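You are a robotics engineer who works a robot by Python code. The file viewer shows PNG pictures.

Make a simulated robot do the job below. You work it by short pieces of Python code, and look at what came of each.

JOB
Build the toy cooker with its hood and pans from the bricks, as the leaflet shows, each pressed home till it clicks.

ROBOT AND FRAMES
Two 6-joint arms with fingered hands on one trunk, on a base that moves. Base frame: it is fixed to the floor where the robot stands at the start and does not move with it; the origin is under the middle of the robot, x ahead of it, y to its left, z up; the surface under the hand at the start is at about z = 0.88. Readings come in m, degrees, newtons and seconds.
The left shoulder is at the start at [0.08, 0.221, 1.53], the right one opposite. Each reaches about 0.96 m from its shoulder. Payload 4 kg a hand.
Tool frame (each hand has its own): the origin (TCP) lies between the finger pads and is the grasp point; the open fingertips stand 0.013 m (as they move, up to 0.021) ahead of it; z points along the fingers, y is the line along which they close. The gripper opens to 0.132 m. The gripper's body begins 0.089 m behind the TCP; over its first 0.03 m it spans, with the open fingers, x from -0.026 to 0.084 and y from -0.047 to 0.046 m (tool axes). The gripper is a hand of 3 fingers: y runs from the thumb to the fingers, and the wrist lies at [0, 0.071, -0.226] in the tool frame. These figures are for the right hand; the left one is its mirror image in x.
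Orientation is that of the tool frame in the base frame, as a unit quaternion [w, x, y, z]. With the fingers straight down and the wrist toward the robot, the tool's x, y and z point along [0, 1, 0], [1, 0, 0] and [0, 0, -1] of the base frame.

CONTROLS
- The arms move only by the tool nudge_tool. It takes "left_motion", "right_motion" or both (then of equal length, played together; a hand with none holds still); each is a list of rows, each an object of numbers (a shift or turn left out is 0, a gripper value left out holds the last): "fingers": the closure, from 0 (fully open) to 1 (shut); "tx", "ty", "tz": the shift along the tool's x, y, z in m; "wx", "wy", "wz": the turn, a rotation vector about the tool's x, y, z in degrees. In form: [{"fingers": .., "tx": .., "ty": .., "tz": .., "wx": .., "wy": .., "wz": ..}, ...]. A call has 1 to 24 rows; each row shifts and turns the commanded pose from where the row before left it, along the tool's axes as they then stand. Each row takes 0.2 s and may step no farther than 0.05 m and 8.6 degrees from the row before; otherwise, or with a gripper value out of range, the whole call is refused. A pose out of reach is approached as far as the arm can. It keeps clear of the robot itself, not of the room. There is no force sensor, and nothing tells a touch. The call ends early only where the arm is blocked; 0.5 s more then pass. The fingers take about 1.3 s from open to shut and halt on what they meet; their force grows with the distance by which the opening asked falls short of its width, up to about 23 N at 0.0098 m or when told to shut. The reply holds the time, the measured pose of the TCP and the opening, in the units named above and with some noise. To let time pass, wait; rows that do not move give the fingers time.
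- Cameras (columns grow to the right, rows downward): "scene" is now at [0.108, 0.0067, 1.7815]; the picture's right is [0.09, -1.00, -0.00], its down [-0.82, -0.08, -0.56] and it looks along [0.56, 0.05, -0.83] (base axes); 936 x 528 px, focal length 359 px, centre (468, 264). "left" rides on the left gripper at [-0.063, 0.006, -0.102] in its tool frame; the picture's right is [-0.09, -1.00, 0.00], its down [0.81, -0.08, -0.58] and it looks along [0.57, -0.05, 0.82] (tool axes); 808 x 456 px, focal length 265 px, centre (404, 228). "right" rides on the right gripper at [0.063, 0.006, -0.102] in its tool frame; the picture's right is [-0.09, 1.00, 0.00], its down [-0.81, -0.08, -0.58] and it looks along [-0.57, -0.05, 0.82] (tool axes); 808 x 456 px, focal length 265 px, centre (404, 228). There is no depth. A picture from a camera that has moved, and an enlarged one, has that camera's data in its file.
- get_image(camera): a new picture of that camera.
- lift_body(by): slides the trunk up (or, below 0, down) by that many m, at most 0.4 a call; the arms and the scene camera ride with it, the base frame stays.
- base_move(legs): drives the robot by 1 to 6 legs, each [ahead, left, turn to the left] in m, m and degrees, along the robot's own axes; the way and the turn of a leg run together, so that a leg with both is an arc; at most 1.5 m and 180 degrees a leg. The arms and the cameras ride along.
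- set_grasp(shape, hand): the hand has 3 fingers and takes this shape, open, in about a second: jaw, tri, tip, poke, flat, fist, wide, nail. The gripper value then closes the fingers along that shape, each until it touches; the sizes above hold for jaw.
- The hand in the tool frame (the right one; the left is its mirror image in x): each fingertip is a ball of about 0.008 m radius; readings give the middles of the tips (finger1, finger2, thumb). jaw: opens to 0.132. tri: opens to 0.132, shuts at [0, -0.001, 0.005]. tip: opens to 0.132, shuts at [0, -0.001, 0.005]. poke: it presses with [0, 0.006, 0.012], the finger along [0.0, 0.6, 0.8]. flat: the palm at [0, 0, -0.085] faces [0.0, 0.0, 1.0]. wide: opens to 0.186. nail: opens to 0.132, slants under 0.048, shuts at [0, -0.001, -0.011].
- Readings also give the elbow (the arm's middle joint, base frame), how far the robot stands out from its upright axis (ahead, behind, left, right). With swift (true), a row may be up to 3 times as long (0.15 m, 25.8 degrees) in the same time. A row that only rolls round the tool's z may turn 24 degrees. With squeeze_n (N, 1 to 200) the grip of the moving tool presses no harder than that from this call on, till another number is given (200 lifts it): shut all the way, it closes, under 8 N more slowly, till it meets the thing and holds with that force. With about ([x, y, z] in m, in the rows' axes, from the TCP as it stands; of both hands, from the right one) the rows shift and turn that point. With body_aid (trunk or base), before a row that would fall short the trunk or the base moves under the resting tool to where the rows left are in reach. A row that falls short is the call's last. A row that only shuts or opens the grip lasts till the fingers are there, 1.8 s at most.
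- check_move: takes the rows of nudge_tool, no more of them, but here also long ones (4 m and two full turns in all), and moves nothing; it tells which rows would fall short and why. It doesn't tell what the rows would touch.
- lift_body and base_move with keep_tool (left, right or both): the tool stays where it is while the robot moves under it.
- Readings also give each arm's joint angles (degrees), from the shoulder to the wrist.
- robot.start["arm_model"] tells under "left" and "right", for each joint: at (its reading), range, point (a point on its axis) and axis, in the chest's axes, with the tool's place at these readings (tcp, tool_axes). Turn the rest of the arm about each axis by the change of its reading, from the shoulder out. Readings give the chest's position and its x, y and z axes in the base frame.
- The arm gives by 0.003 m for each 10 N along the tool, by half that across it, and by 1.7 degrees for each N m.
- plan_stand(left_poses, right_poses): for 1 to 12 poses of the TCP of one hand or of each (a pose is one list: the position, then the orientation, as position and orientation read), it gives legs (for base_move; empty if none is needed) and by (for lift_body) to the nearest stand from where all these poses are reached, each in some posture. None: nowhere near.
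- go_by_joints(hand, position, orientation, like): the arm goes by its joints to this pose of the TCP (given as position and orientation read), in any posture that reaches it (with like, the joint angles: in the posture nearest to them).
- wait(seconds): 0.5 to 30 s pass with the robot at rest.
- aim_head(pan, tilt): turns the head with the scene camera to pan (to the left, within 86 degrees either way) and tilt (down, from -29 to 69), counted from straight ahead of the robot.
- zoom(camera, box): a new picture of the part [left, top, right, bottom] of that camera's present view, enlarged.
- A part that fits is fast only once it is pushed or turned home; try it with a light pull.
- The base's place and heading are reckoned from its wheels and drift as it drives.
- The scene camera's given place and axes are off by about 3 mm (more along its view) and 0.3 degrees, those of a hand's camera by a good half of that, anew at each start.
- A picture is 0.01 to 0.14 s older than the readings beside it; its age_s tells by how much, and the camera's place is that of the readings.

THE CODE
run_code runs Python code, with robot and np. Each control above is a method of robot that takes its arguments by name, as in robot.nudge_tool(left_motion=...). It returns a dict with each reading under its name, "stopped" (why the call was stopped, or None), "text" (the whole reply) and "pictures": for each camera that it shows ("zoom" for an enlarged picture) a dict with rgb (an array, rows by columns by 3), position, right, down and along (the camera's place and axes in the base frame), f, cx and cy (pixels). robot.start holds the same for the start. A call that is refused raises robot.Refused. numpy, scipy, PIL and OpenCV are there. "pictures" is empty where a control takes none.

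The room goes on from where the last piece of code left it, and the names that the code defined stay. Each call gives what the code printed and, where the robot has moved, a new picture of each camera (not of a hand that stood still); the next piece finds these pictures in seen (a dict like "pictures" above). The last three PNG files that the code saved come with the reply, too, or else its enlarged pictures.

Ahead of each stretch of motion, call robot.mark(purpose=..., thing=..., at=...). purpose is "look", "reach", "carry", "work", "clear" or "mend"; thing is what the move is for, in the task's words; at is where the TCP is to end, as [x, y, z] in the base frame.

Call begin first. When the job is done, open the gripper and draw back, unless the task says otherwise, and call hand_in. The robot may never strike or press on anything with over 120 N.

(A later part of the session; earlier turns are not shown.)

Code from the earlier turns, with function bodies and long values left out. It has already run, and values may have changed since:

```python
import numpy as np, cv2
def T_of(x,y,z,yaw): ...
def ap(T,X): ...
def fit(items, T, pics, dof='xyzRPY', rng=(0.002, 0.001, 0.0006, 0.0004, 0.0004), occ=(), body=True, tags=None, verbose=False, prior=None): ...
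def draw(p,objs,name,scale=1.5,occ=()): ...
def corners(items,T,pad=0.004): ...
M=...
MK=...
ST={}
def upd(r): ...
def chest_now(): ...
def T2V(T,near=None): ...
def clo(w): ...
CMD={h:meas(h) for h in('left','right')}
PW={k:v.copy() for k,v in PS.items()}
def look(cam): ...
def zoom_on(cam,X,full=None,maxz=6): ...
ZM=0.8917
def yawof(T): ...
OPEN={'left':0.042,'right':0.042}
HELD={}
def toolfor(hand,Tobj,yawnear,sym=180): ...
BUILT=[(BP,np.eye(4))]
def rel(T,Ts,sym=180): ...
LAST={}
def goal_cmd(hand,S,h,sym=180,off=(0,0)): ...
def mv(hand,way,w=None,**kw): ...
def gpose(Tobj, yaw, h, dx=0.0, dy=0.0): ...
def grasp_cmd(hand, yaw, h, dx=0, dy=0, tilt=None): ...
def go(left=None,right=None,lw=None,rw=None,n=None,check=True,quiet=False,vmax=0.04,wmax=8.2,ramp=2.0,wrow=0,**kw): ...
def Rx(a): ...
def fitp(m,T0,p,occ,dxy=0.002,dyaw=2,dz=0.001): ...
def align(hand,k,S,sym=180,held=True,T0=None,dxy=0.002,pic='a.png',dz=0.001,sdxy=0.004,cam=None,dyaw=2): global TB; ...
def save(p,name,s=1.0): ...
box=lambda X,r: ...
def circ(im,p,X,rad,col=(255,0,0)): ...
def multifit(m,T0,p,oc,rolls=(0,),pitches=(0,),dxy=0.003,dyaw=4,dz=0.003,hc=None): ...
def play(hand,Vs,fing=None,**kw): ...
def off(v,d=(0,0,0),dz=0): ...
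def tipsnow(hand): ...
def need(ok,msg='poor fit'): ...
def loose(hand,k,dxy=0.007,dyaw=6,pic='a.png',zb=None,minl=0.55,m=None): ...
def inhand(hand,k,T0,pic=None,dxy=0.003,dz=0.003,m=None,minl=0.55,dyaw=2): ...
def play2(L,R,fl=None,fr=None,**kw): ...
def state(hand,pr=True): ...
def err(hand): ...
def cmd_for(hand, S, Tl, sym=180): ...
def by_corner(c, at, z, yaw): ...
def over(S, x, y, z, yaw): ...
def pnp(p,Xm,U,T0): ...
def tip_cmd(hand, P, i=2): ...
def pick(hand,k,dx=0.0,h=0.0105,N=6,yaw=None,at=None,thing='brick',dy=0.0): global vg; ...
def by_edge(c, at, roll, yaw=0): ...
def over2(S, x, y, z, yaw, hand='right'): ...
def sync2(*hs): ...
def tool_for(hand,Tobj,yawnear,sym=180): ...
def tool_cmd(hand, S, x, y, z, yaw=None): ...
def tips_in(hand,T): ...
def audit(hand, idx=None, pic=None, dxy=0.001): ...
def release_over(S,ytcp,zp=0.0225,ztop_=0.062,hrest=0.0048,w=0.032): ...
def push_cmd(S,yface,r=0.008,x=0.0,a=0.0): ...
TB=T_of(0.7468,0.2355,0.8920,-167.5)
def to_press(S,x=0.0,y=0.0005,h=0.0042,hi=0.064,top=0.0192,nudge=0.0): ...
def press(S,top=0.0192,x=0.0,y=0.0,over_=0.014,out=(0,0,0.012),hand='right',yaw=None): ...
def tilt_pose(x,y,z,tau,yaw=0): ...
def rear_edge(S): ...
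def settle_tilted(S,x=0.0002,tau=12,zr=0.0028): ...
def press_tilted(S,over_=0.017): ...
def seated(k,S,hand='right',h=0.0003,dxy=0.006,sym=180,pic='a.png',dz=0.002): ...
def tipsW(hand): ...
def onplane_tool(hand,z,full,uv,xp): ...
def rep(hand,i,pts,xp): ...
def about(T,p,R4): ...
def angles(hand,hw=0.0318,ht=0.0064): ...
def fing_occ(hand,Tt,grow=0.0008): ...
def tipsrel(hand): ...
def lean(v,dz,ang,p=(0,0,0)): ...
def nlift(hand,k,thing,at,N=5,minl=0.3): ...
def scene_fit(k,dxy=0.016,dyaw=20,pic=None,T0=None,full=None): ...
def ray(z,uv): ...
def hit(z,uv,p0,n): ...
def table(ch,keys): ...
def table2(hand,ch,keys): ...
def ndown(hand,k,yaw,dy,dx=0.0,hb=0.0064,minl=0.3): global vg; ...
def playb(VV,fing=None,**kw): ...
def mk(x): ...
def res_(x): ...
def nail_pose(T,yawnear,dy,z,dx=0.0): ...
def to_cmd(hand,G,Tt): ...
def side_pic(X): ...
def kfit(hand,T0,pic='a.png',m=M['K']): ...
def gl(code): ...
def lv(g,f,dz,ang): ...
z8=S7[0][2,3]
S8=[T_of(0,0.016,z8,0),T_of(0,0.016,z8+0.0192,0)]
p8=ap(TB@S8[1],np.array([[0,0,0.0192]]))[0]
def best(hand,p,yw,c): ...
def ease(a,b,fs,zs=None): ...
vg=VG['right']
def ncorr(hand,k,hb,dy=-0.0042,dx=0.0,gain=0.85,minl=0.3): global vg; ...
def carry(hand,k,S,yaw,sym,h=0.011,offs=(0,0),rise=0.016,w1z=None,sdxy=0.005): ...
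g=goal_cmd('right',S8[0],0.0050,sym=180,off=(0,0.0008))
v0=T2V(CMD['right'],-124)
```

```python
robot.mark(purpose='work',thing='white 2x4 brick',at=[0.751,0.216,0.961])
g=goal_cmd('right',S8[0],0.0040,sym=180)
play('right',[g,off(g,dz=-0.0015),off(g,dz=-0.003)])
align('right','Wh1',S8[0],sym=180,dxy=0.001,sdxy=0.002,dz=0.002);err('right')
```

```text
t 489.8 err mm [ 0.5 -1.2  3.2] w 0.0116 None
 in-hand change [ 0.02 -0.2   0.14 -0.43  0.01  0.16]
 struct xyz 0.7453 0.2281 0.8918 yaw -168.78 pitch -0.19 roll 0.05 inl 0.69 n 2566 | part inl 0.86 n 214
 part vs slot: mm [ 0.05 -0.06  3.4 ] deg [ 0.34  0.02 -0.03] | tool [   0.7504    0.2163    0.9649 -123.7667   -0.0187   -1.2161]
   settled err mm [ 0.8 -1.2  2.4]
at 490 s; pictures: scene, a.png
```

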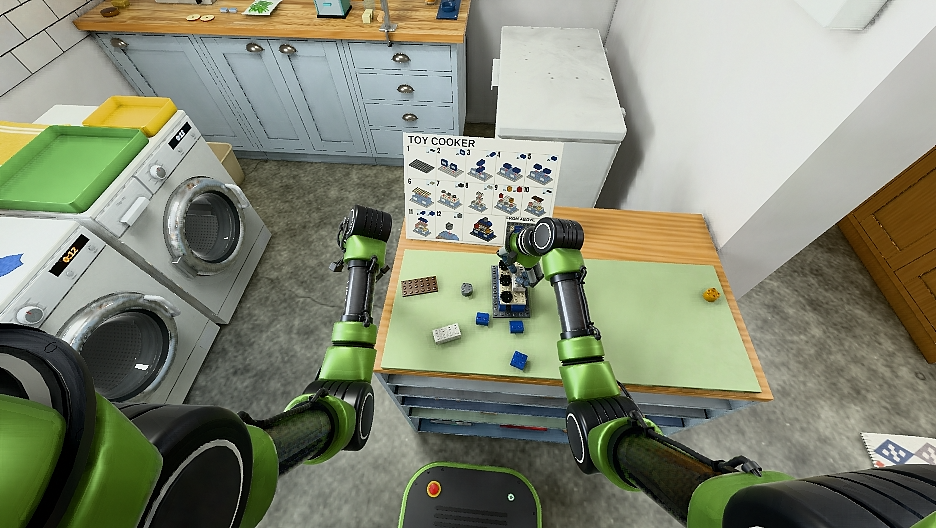

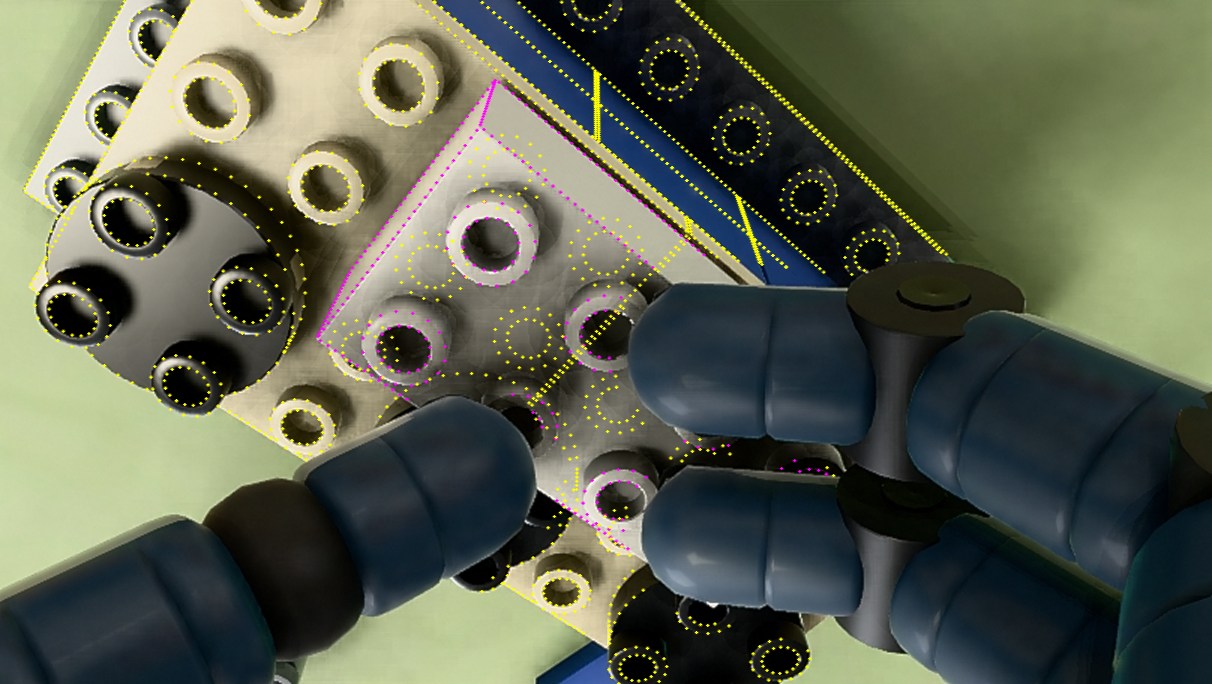

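```python
play('right',[lv(g,0.4,-0.008,-0.5),lv(g,0.8,-0.015,-1.2),lv(g,1,-0.021,-1.8),lv(g,1,-0.021,-1.8)])
align('right','Wh1',S8[0],sym=180,dxy=0.002,sdxy=0.004,dz=0.003);err('right');tipsrel('right')
```

```text
t 490.8 err mm [ 2.3 -0.1 15.5] w 0.0157 None
 in-hand change [-0.49 -2.28  2.89 -1.58 -1.18  0.24]
 struct xyz 0.7456 0.2286 0.8921 yaw -168.77 pitch 0.00 roll 0.13 inl 0.68 n 2688 | part inl 0.56 n 224
 part vs slot: mm [0.   1.71 0.87] deg [ 2.84 -0.44  0.21] | tool [   0.7514    0.2177    0.9595 -123.7903   -1.2869    0.0157]
   settled err mm [ 1.7  0.2 15. ]
   tips from part origin, tool axes, height mm [[10.7, 9.4, 27.7], [-13.4, 9.8, 29.3], [-1.2, -19.7, 31.1]]
at 491 s; pictures: scene, right, a.png
```

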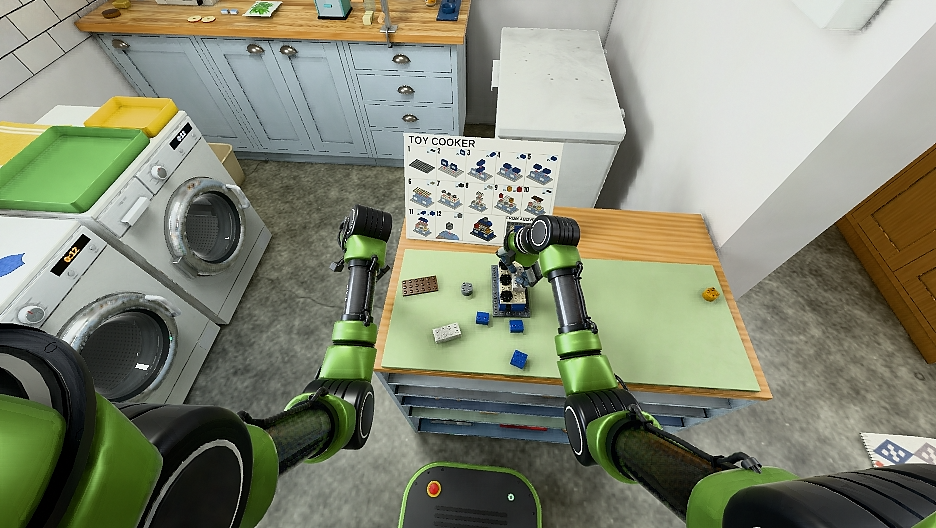

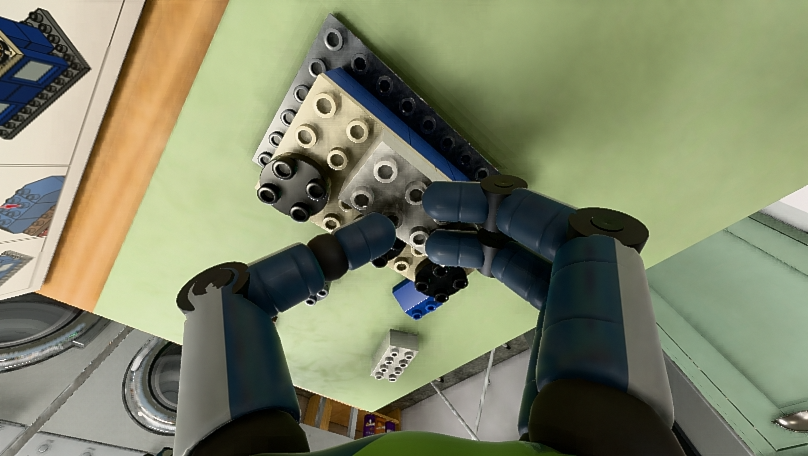

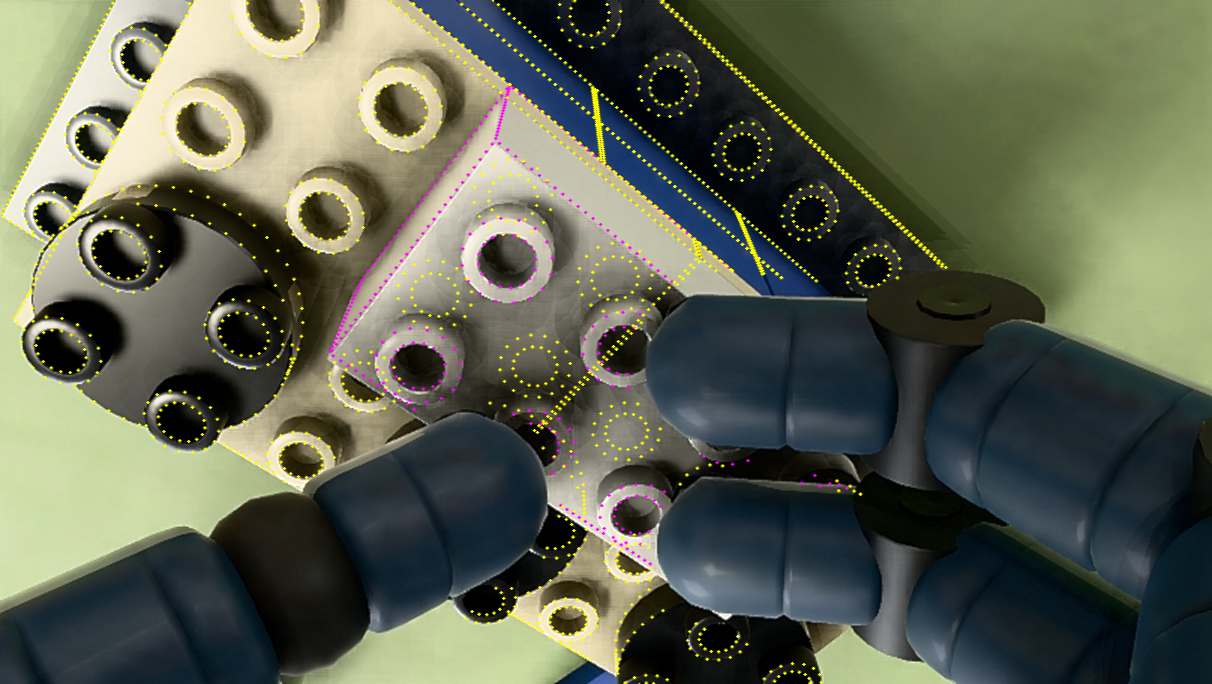

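```python
seated('Wh1',S8[0],sym=180,dxy=0.002)
```

```text
struct xyz 0.7456 0.2285 0.8921 yaw -168.78 pitch -0.00 roll 0.14 inl 0.57 n 1753
 struct xyz 0.7456 0.2285 0.8921 yaw -168.77 pitch -0.01 roll 0.14 inl 0.68 n 2666 | part inl 0.84 n 206
 part vs slot: mm [ 0.15 -0.51 -0.42] deg [-0.85 -0.04 -0.15] | tool [   0.7514    0.2177    0.9595 -123.7903   -1.2869    0.0157]
at 491 s; pictures: a.png
```

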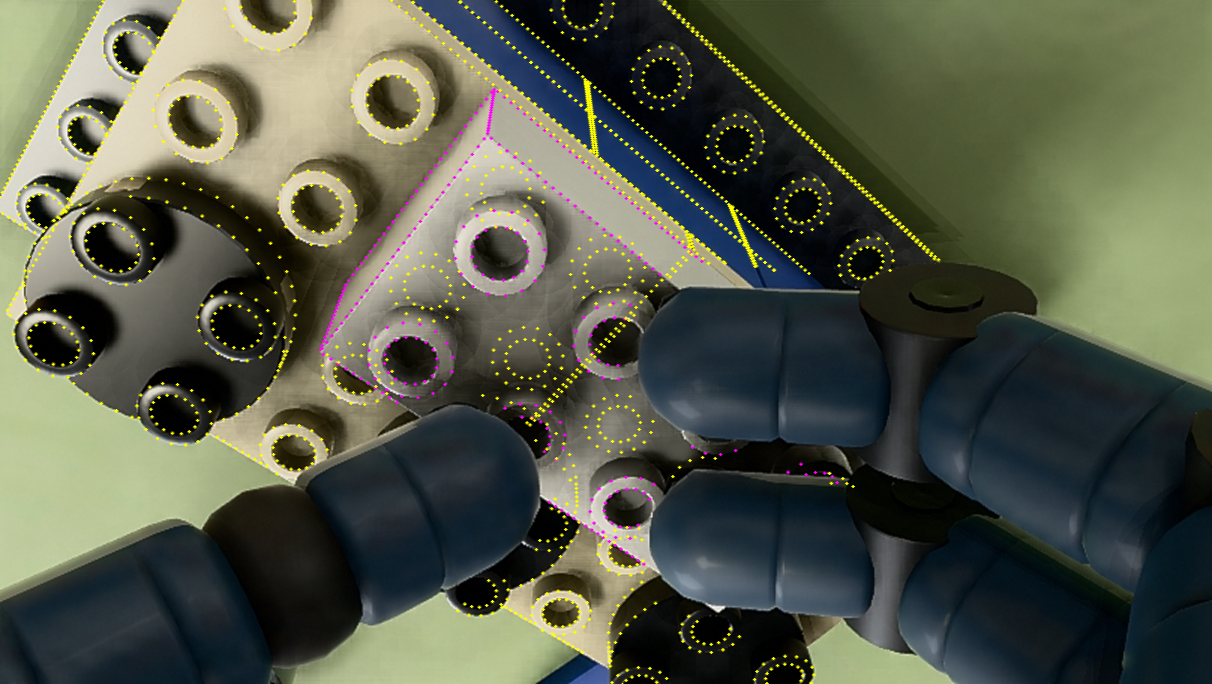

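```python
def release(hand,g,thing,top=0.019,w=0.019):
    robot.mark(purpose='clear',thing=thing,at=[float(g[0]),float(g[1]),float(g[2]+top)])
    play(hand,[lv(g,1,-0.012,-0.9),lv(g,1,-0.006,-0.2),lv(g,1,-0.003,0),lv(g,1,0.004,0),lv(g,1,top,0)],fing=[None,clo(w),None,None,None]);OPEN[hand]=w
release('right',g,'white 2x4 brick')
seated('Wh1',S8[0],sym=180);err('right')
BUILT.append((M['B24'],S8[0]))
vh=gpose(PW['Wh2'],yawof(PW['Wh2'])+45,0,dy=-0.004);vh[2]=ZM+0.0192+0.014
for dz_ in (0,0.02,0.04):
    c=np.array(chest_now(),float);c[2]+=dz_
    pR=ap(TB,np.array([[-0.048,-0.016,z8+0.0256]]))[0]
    print(c[2],best('right',vh[:3],vh[3],c),'| R slot',best('right',pR,-34,c),best('right',pR-[0,0,0.02],-34,c),'| Y',best('right',np.r_[PW['Y'][:2,3],ZM+0.019],170,c),'| R',best('right',np.r_[PW['R'][:2,3],ZM+0.019],-60,c))
```

```text
t 492.3 err mm [ 1.2 -1.4  1.8] w 0.0188 None
 struct xyz 0.7444 0.2269 0.8930 yaw -168.78 pitch -0.16 roll 0.12 inl 0.54 n 1928
 struct xyz 0.7444 0.2269 0.8930 yaw -168.78 pitch -0.17 roll 0.08 inl 0.67 n 2986 | part inl 0.61 n 305
 part vs slot: mm [0.1  1.5  0.36] deg [ 3.52 -0.18  0.06] | tool [   0.7496    0.2153    0.987  -123.7791    0.1005   -0.2116]
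   settled err mm [ 0.1 -2.1  2.5]
1.4811 -15: -1 q[36, -116, 66] | R slot -34: 4 q[33, -111, 59] -34: 8 q[32, -107, 56] | Y 170: 19 q[17, -47, 153] | R -60: 15 q[36, -100, 65]
1.5011 -15: 2 q[35, -113, 64] | R slot -34: 8 q[32, -107, 56] -34: 10 q[32, -102, 53] | Y 170: 18 q[18, -43, 151] | R -60: 14 q[35, -96, 62]
1.5211000000000001 -15: 5 q[35, -110, 62] | R slot -34: 10 q[32, -102, 53] -34: -1 q[31, -94, 48] | Y 170: 13 q[20, -38, 148] | R -60: 6 q[35, -90, 58]
at 492 s; pictures: scene, right, a.png
```

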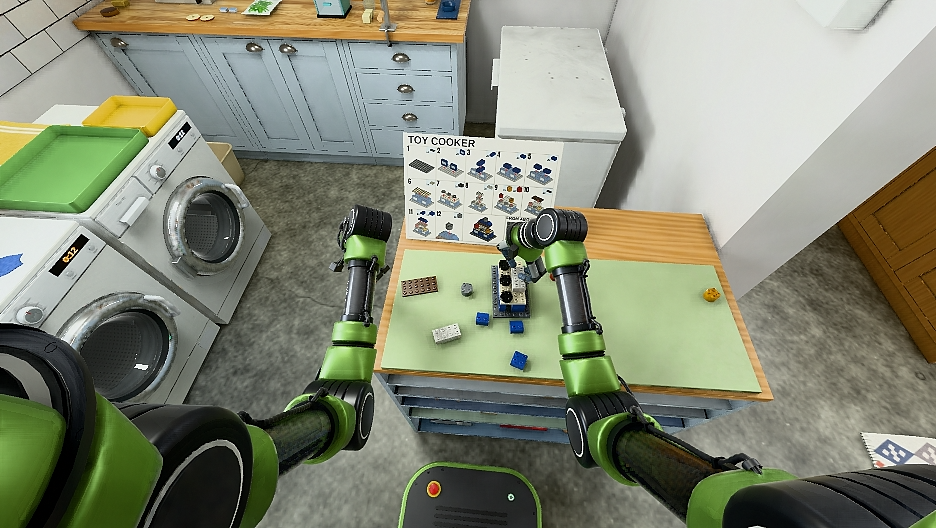

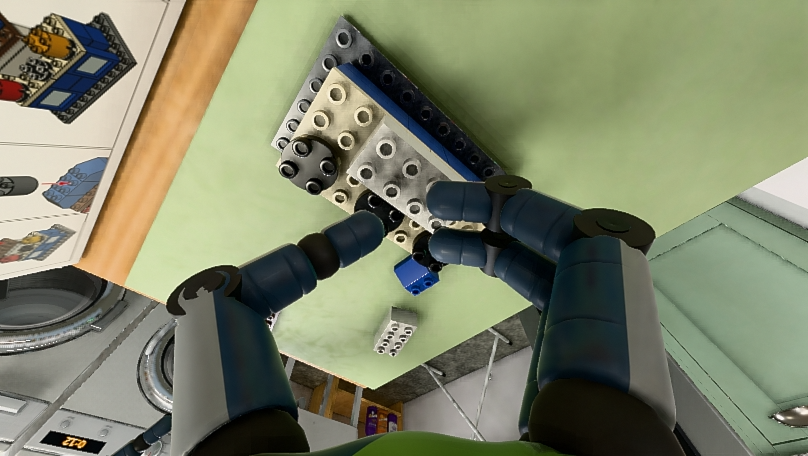

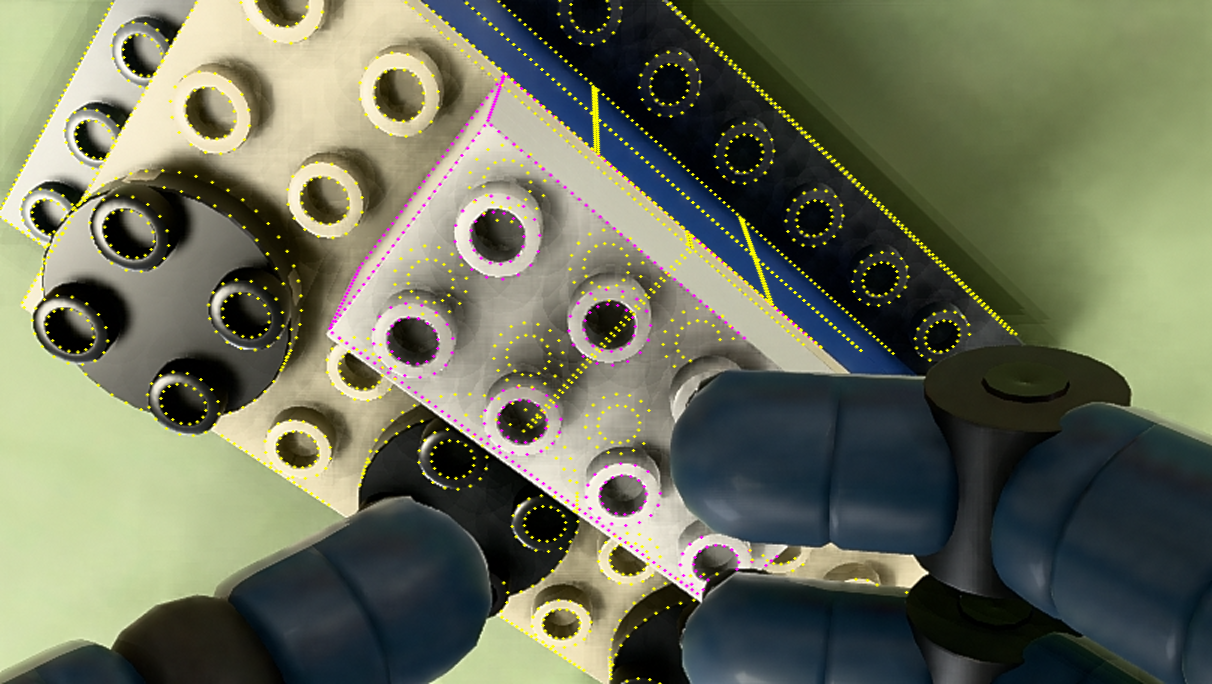

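```python
def tight(hand,k,S,pic='a.png',cam=None):
    cam=hand if cam is None else cam
    m=M[MK[k]];full=look(cam);oc=fing_occ(hand,full['tool']) if cam!='scene' else []
    p=zoom_on(cam,corners(m,TB@S,0.008),full)
    T,i=fit(m,TB@S,[p],occ=oc,rng=(0.0005,0.0004,0.0003,0.0003));print(k,rel(T,TB@S).round(2),'inl %.2f n %d'%(i['inl'],i['n']))
    if pic: draw(p,[(m,T)],pic,occ=oc)
tight('right','Wh1',S8[0])
```

```text
Wh1 [ 0.09 -0.26 -0.16 -0.53 -0.1  -0.07] inl 0.88 n 303
at 492 s; pictures: a.png
```

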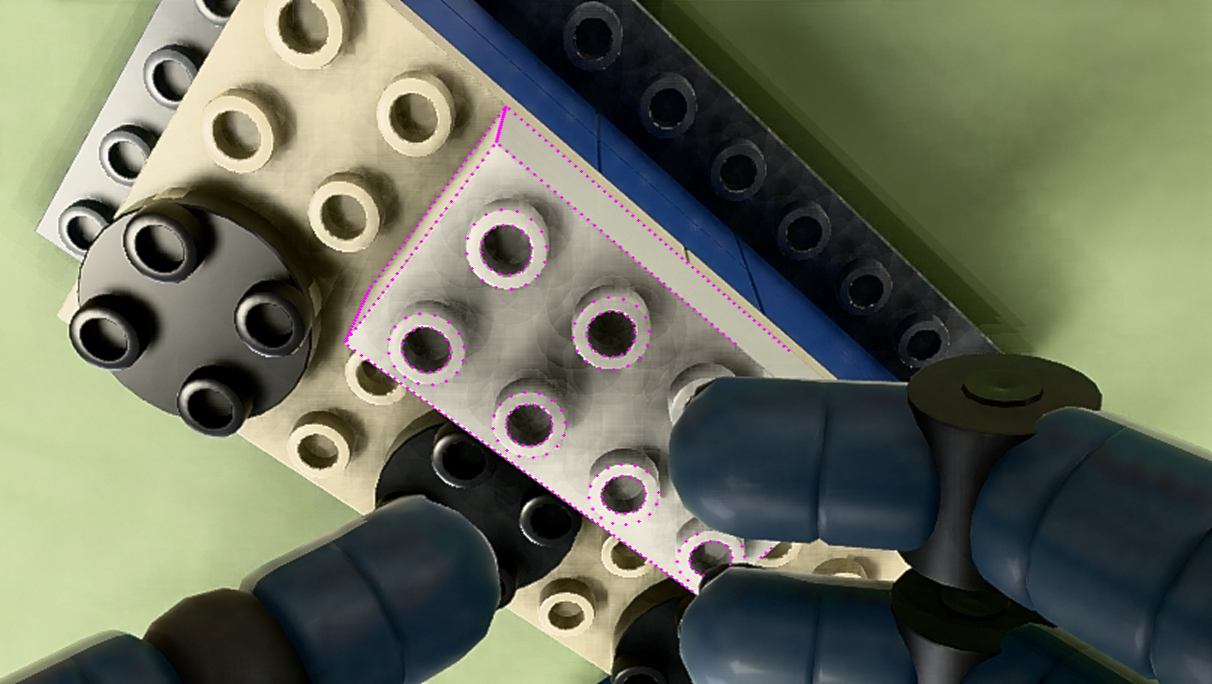

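```python
robot.mark(purpose='reach',thing='second white 2x4 brick',at=[float(vh[0]),float(vh[1]),0.911])
r=upd(robot.lift_body(by=0.032,keep_tool='both'));print(r['stopped'],r['chest position'],r['right_position'],r['left_position']);sync2()
v0=T2V(CMD['right'],-124)
w1=v0*0.45+vh*0.55;w1[2]=0.982;w1[3]=-75
w2=v0*0.1+vh*0.9;w2[2]=0.95;w2[3]=-35
mv('right',[w1,w2,vh])
T=loose('right','Wh2',dxy=0.006,dyaw=4,minl=0.4);err('right');print(ST['right_joint angles'])
```

```text
None [0.1491, 0.2196, 1.5123] [0.7503, 0.2159, 0.9862] [0.6886, 0.5896, 0.9615]
 t 496.9 right 15 rows; meas [  0.587    0.3669   0.9232 -15.8478  -0.0914  -0.0691] err mm [ 1.3  1.7 -1.7] w 0.0188 chest z 1.5115
  Wh2 xyz 0.5876 0.3638 0.8909 yaw -60.92 pitch 0.00 roll 0.00 | tool xyz -0.0029 0.0025 0.0328 yaw 135.01 pitch -0.04 roll 179.98 inl 0.84
   settled err mm [ 0.2  2.2 -1.2]
[-33.7, 23.1, 0.0, 68.0, 34.8, -111.9, 63.2]
at 497 s; pictures: scene, right, a.png
```

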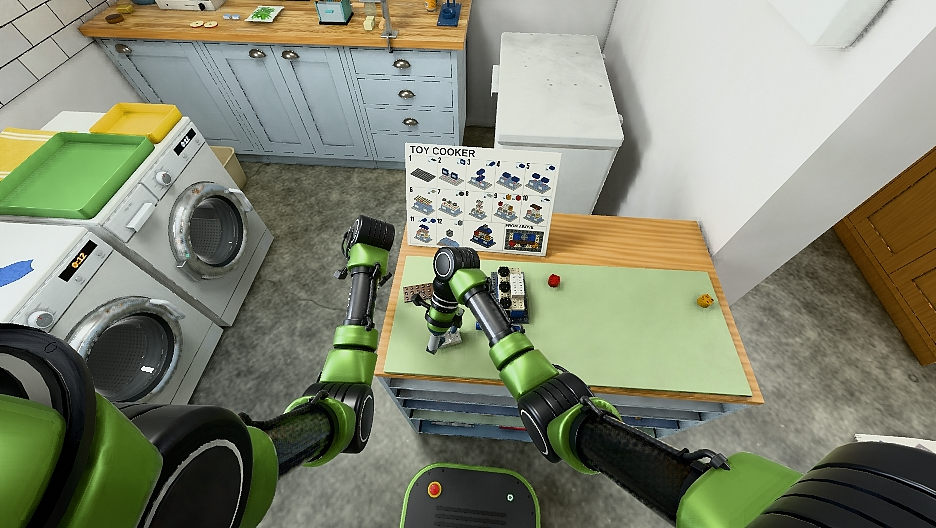

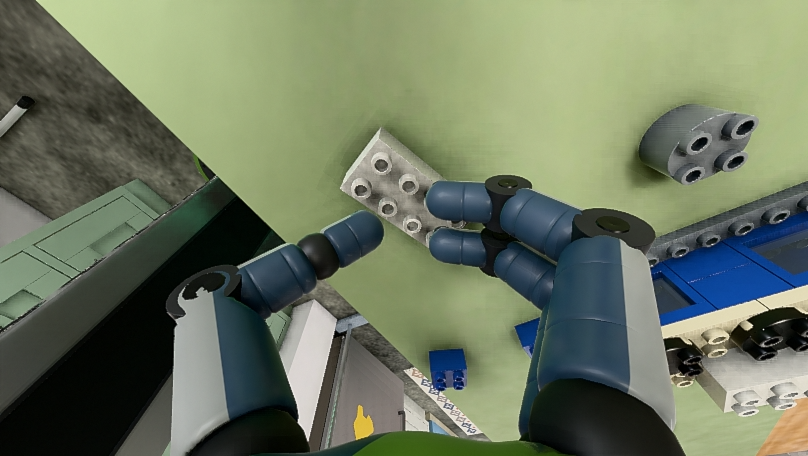

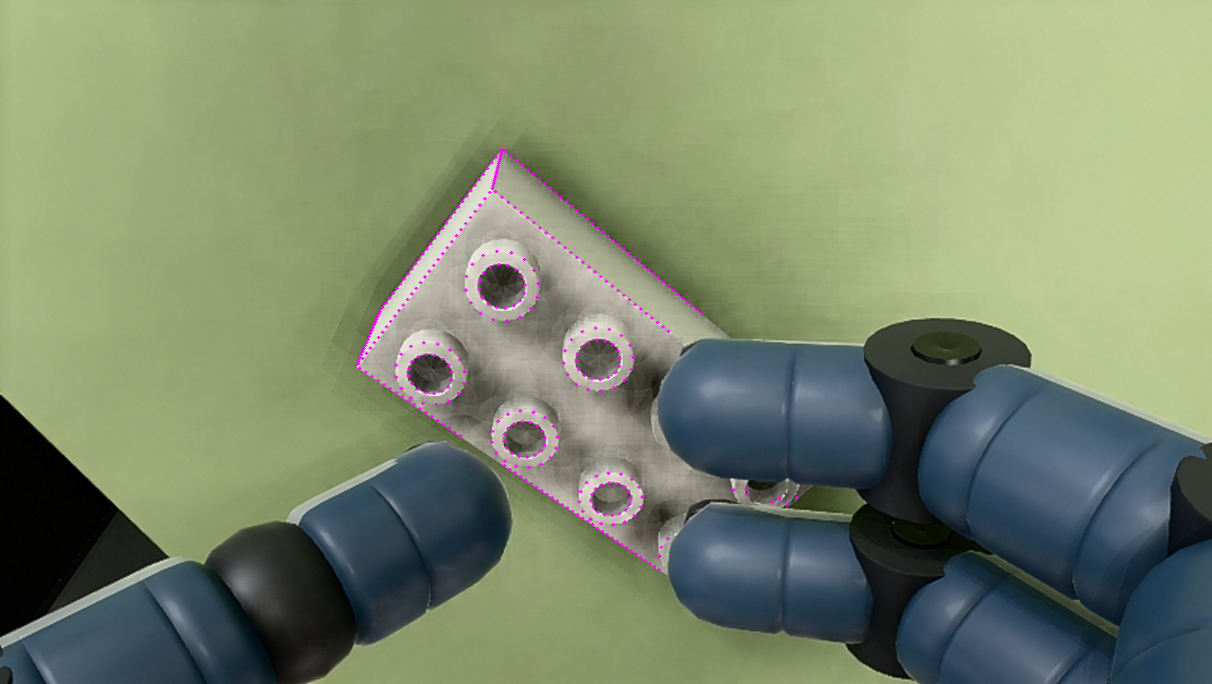

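```python
def ndown(hand,k,yaw,dy=-0.0042,dx=0.0,hb=0.0192,minl=0.3,zt=-0.0002):
    global vg
    T=LAST['T'];vg=grasp_cmd(hand,yaw,hb+zt-0.005,dx=dx,dy=dy)
    v0=T2V(CMD[hand],yaw);vg[:2]=v0[:2]+0.7*(vg[:2]-v0[:2]) if np.linalg.norm(vg[:2]-v0[:2])<0.0045 else vg[:2]-0.0013*(vg[:2]-v0[:2])/np.linalg.norm(vg[:2]-v0[:2])
    play(hand,[off(vg,dz=0.007),off(vg,dz=0.002),vg])
    T=inhand(hand,k,T,pic='b.png',dxy=0.003,dz=0.002,minl=minl);H=HELD[hand];err(hand)
    e=np.array([H[0,3]+dx,H[1,3]+dy,H[2,3]-hb-zt]);print('   off mm',(e*1000).round(1))
    if e[2]>0.0005 or abs(e[0])>0.001 or abs(e[1])>0.002: T=ncorr(hand,k,hb+zt-0.0001,dy=dy,dx=dx,minl=minl)
    else: tipsrel(hand)
    return T
T=ndown('right','Wh2',yawof(T)+45)
```

```text
t 497.8 err mm [1.4 0.5 1. ] w 0.0188 None
 world xyz 0.5887 0.3628 0.8910 yaw -60.73 pitch -0.16 roll -0.49 | tool xyz 0.0001 0.0032 0.0196 yaw 134.84 pitch -0.02 roll 179.59 inl 0.83 [[12.2, 16.6, -10.7], [-12.4, 17.8, -11.5], [0.0, -18.3, -12.4]]
   settled err mm [ 1.6  0.1 -0.5]
   off mm [ 0.1 -1.   0.6]
 t 498.4 err mm [0.2 0.5 0.6] w 0.0187 None
 world xyz 0.5876 0.3629 0.8918 yaw -60.76 pitch -0.07 roll -0.46 | tool xyz -0.0000 0.0038 0.0197 yaw 134.82 pitch -0.05 roll 179.58 inl 0.77 [[12.2, 16.6, -10.7], [-11.9, 17.7, -11.3], [0.0, -18.3, -12.4]]
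   settled err mm [0.5 0.3 1.1]
   tips from part origin, tool axes, height mm [[12.2, 12.8, 30.4], [-11.9, 13.9, 31.0], [0.0, -22.1, 32.1]]
at 498 s; pictures: scene, right, b.png, a.png
```

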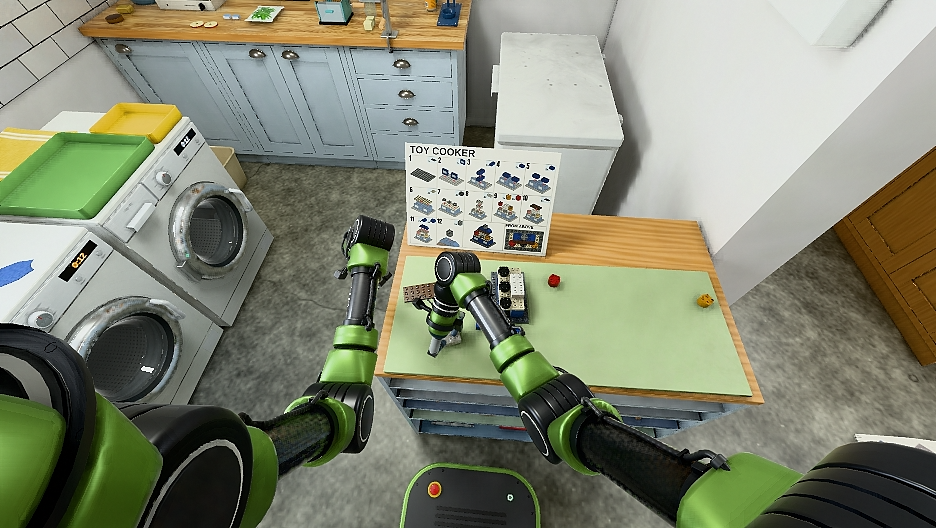

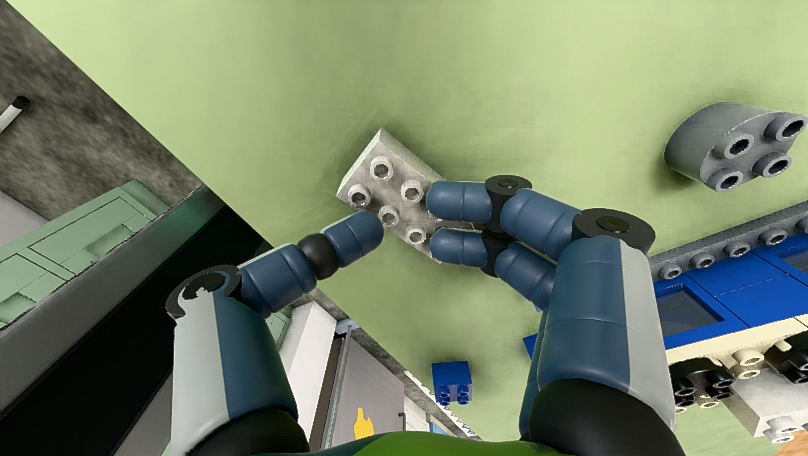

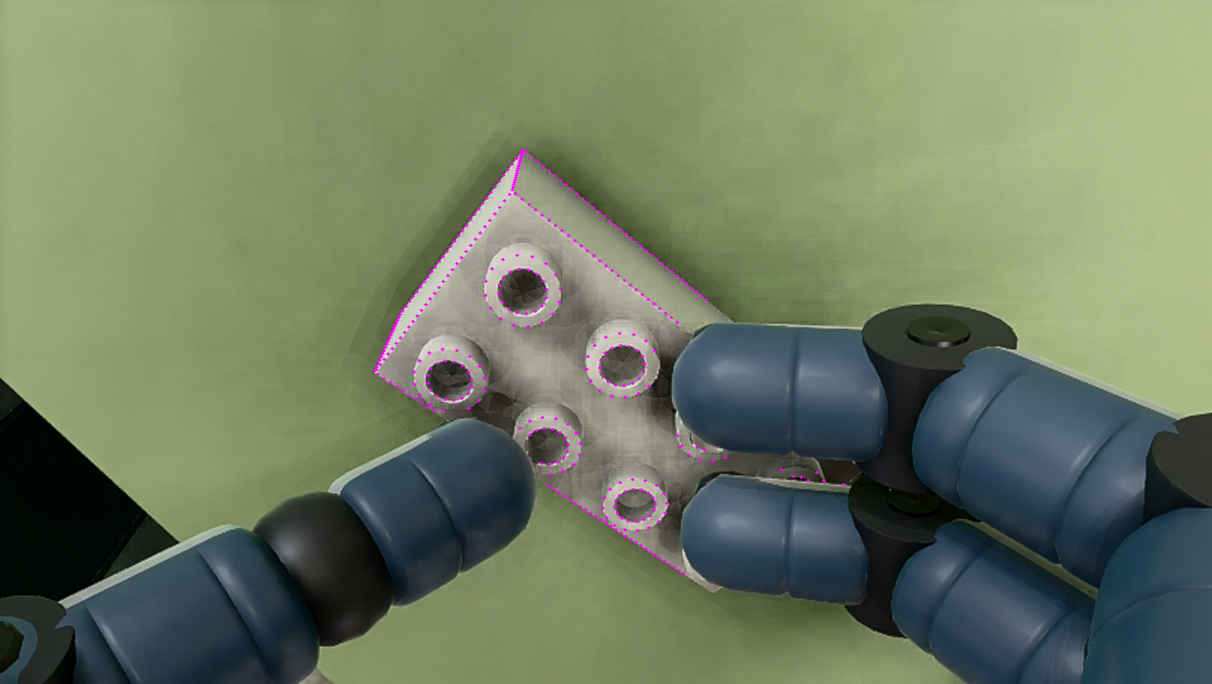

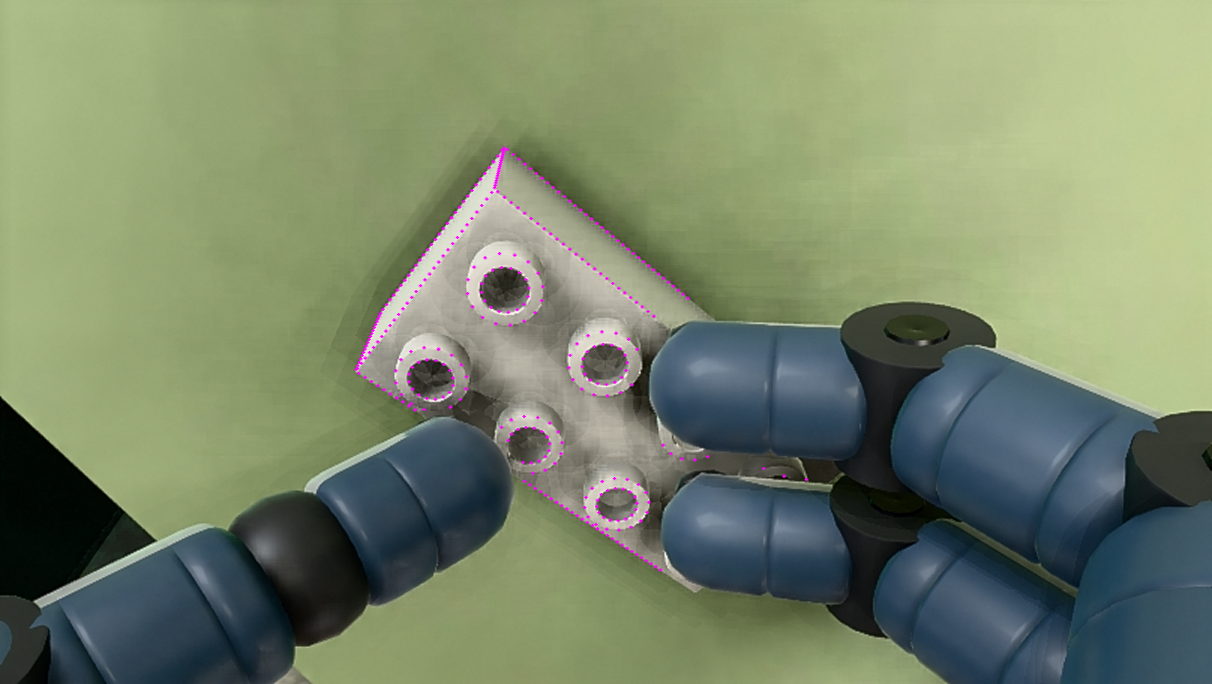

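```python
T=nlift('right','Wh2','second white 2x4 brick',ap(TB@S8[1],np.array([[0,0,0.0192]]))[0]);tipsrel('right')
```

```text
t 499.4 w 0.0095 tips [[0.0129, 0.0145, -0.0108], [-0.0117, 0.0117, -0.0128], [-0.0001, -0.0123, -0.0123]] gap 0.0084 None
 world xyz 0.5881 0.3646 0.8909 yaw -59.17 pitch -0.07 roll -0.45 | tool xyz 0.0002 0.0047 0.0201 yaw 133.11 pitch 0.03 roll 179.59 inl 0.72 [[12.9, 14.5, -10.8], [-11.7, 11.7, -12.8], [-0.1, -12.3, -12.3]]
   tips from part origin, tool axes, height mm [[12.7, 9.8, 30.9], [-11.9, 7.0, 32.9], [-0.3, -17.0, 32.4]]
 t 500.5 err mm [ 1.2  0.9 -0.9] w 0.0 None
 world xyz 0.5844 0.3595 0.8935 yaw -57.10 pitch -0.50 roll 2.36 | tool xyz -0.0055 0.0025 0.0244 yaw 131.15 pitch 0.43 roll -177.60 inl 0.28 [[12.8, 7.2, -10.5], [-11.9, 7.3, -11.0], [0.3, -8.2, -11.5]]
Traceback (most recent call last):
  File "code309", line 1, in <module>
    T=nlift('right','Wh2','second white 2x4 brick',ap(TB@S8[1],np.array([[0,0,0.0192]]))[0]);tipsrel('right')
  File "code248", line 16, in nlift
    T=inhand(hand,k,tz(0.006)@T,pic='a.png',dxy=0.003,dz=0.006,minl=minl);return T
  File "code112", line 9, in inhand
    need(ip['inl']>minl);HELD[hand]=H
    ~~~~^^^^^^^^^^^^^^^^
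  File "code110", line 3, in need
    if not ok: raise RuntimeError(msg)
               ^^^^^^^^^^^^^^^^^^^^^^^
RuntimeError: poor fit
at 500 s; pictures: scene, right, b.png, a.png
```

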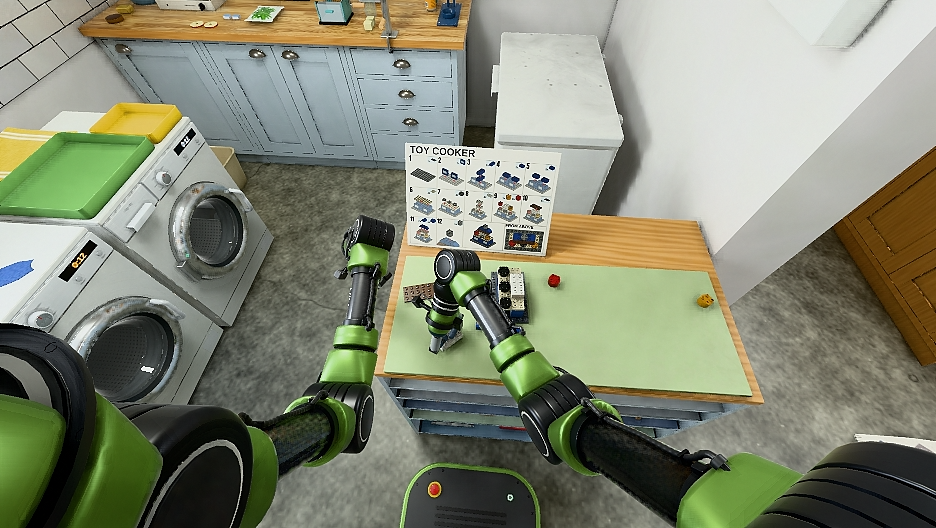

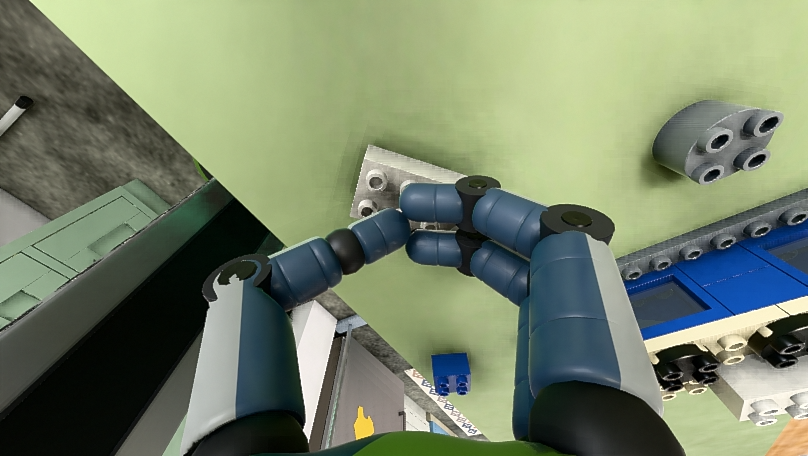

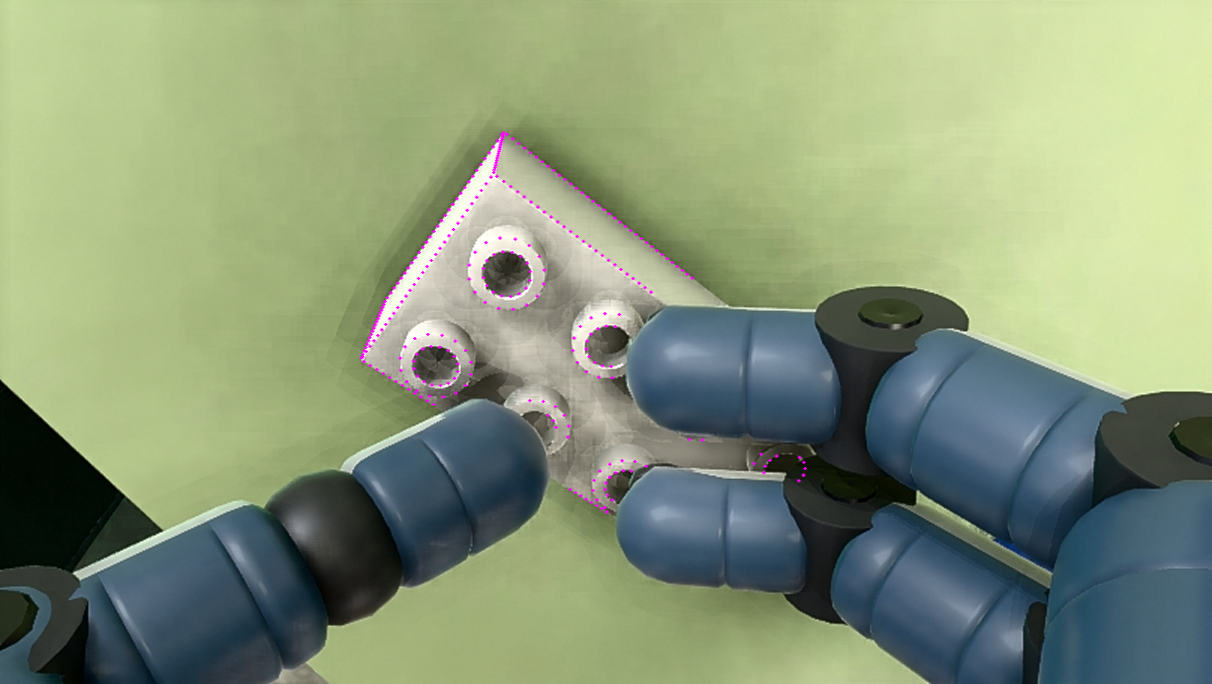

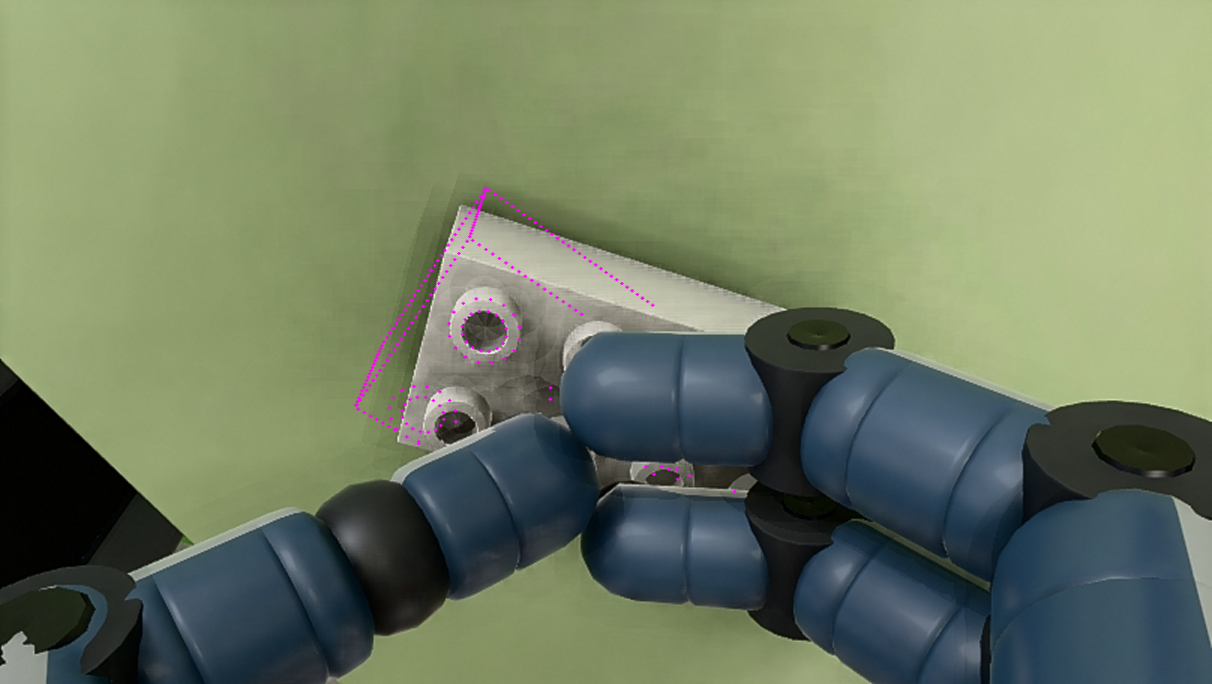

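```python
PW['Wh2']=T_of(0.588,0.364,ZM,-38)
T=loose('right','Wh2',dxy=0.007,dyaw=12,minl=0.3)
c=np.array(chest_now(),float);pw=np.r_[T[:2,3],ZM+0.019]
for h,ys in (('right',(-90,45)),('left',(-135,-90))): print(h,[best(h,pw,yawof(T)+y,c) for y in ys])
print('slot',best('right',p8,-79,c),best('left',p8,-124,c))
```

```text
Wh2 xyz 0.5894 0.3606 0.8899 yaw -39.51 pitch 0.00 roll 0.00 | tool xyz -0.0030 0.0070 0.0280 yaw 113.56 pitch -0.05 roll -179.94 inl 0.83
right ['-129: -1 q[4, -55, 173]', '5: -3 q[25, -118, 41]']
left ['-174: 17 q[-16, -60, -155]', '-129: 31 q[-38, -84, -107]']
slot -79: 20 q[40, -95, 99] -124: 25 q[-40, -90, -95]
at 500 s; pictures: a.png
```

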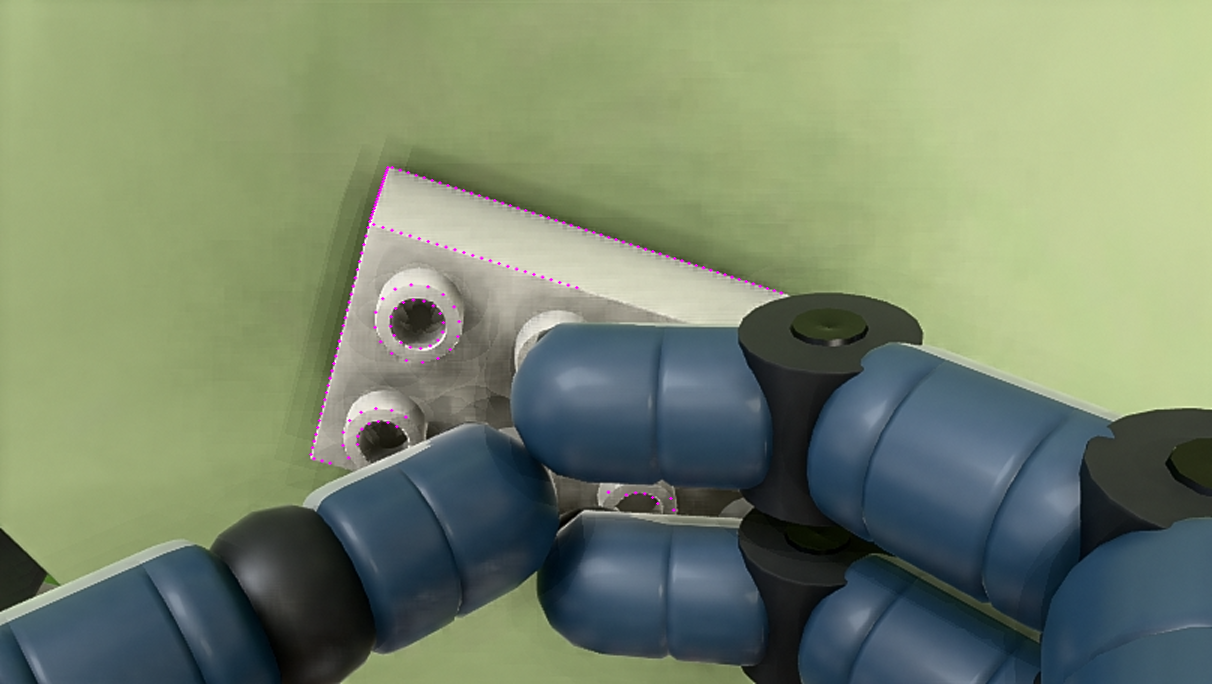

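```python
vl=gpose(PW['Wh2'],yawof(PW['Wh2'])-135,0,dy=-0.004);vl[2]=ZM+0.0192+0.014
vr=gpose(PW['Y'],yawof(PW['Y'])-225,0,dy=-0.004);vr[2]=ZM+0.0192+0.015;vr[1]+=0.002
r0=T2V(CMD['right'],-16);l0=T2V(CMD['left'],-113)
r1=np.array([0.598,0.33,0.955,-42,0,0]);r2=np.array([0.635,0.2,0.985,-80,0,0]);r3=r0*0.1+vr*0.9;r3[2]=0.96;r3[3]=-176
l1=l0*0.3+vl*0.7;l1[2]=0.962
robot.mark(purpose='mend',thing='second white 2x4 brick',at=[float(vl[0]),float(vl[1]),0.911])
go(left=[l1,vl],right=[r1,r2,r3,vr],lw=0.0152,rw=0.017,squeeze_n=200)
T=loose('left','Wh2',dxy=0.006,dyaw=4,minl=0.4);err('left');print(ST['left_fingertips'],ST['left_grip_width'])
```

```text
t 506.4 left 23 rows; meas [   0.5948    0.3577    0.9278 -174.4087   -0.1539   -0.1697] err mm [ 1.4 -3.3  2.9] w 0.0157 chest z 1.5116
 t 506.4 right 23 rows; meas [  0.8416  -0.2939   0.9263 170.1834   0.0738  -0.0877] err mm [2.6 1.5 0.4] w 0.0174 chest z 1.5116
  Wh2 xyz 0.5910 0.3598 0.8923 yaw -39.70 pitch 0.00 roll 0.00 | tool xyz -0.0020 0.0037 0.0365 yaw -44.59 pitch -0.24 roll -179.96 inl 0.72
   settled err mm [ 1.3 -2.7  3.8]
[[-0.0118, 0.0157, -0.0113], [0.0122, 0.0162, -0.0095], [0.0002, -0.0172, -0.0118]] 0.0157
at 506 s; pictures: scene, right, left, a.png
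```

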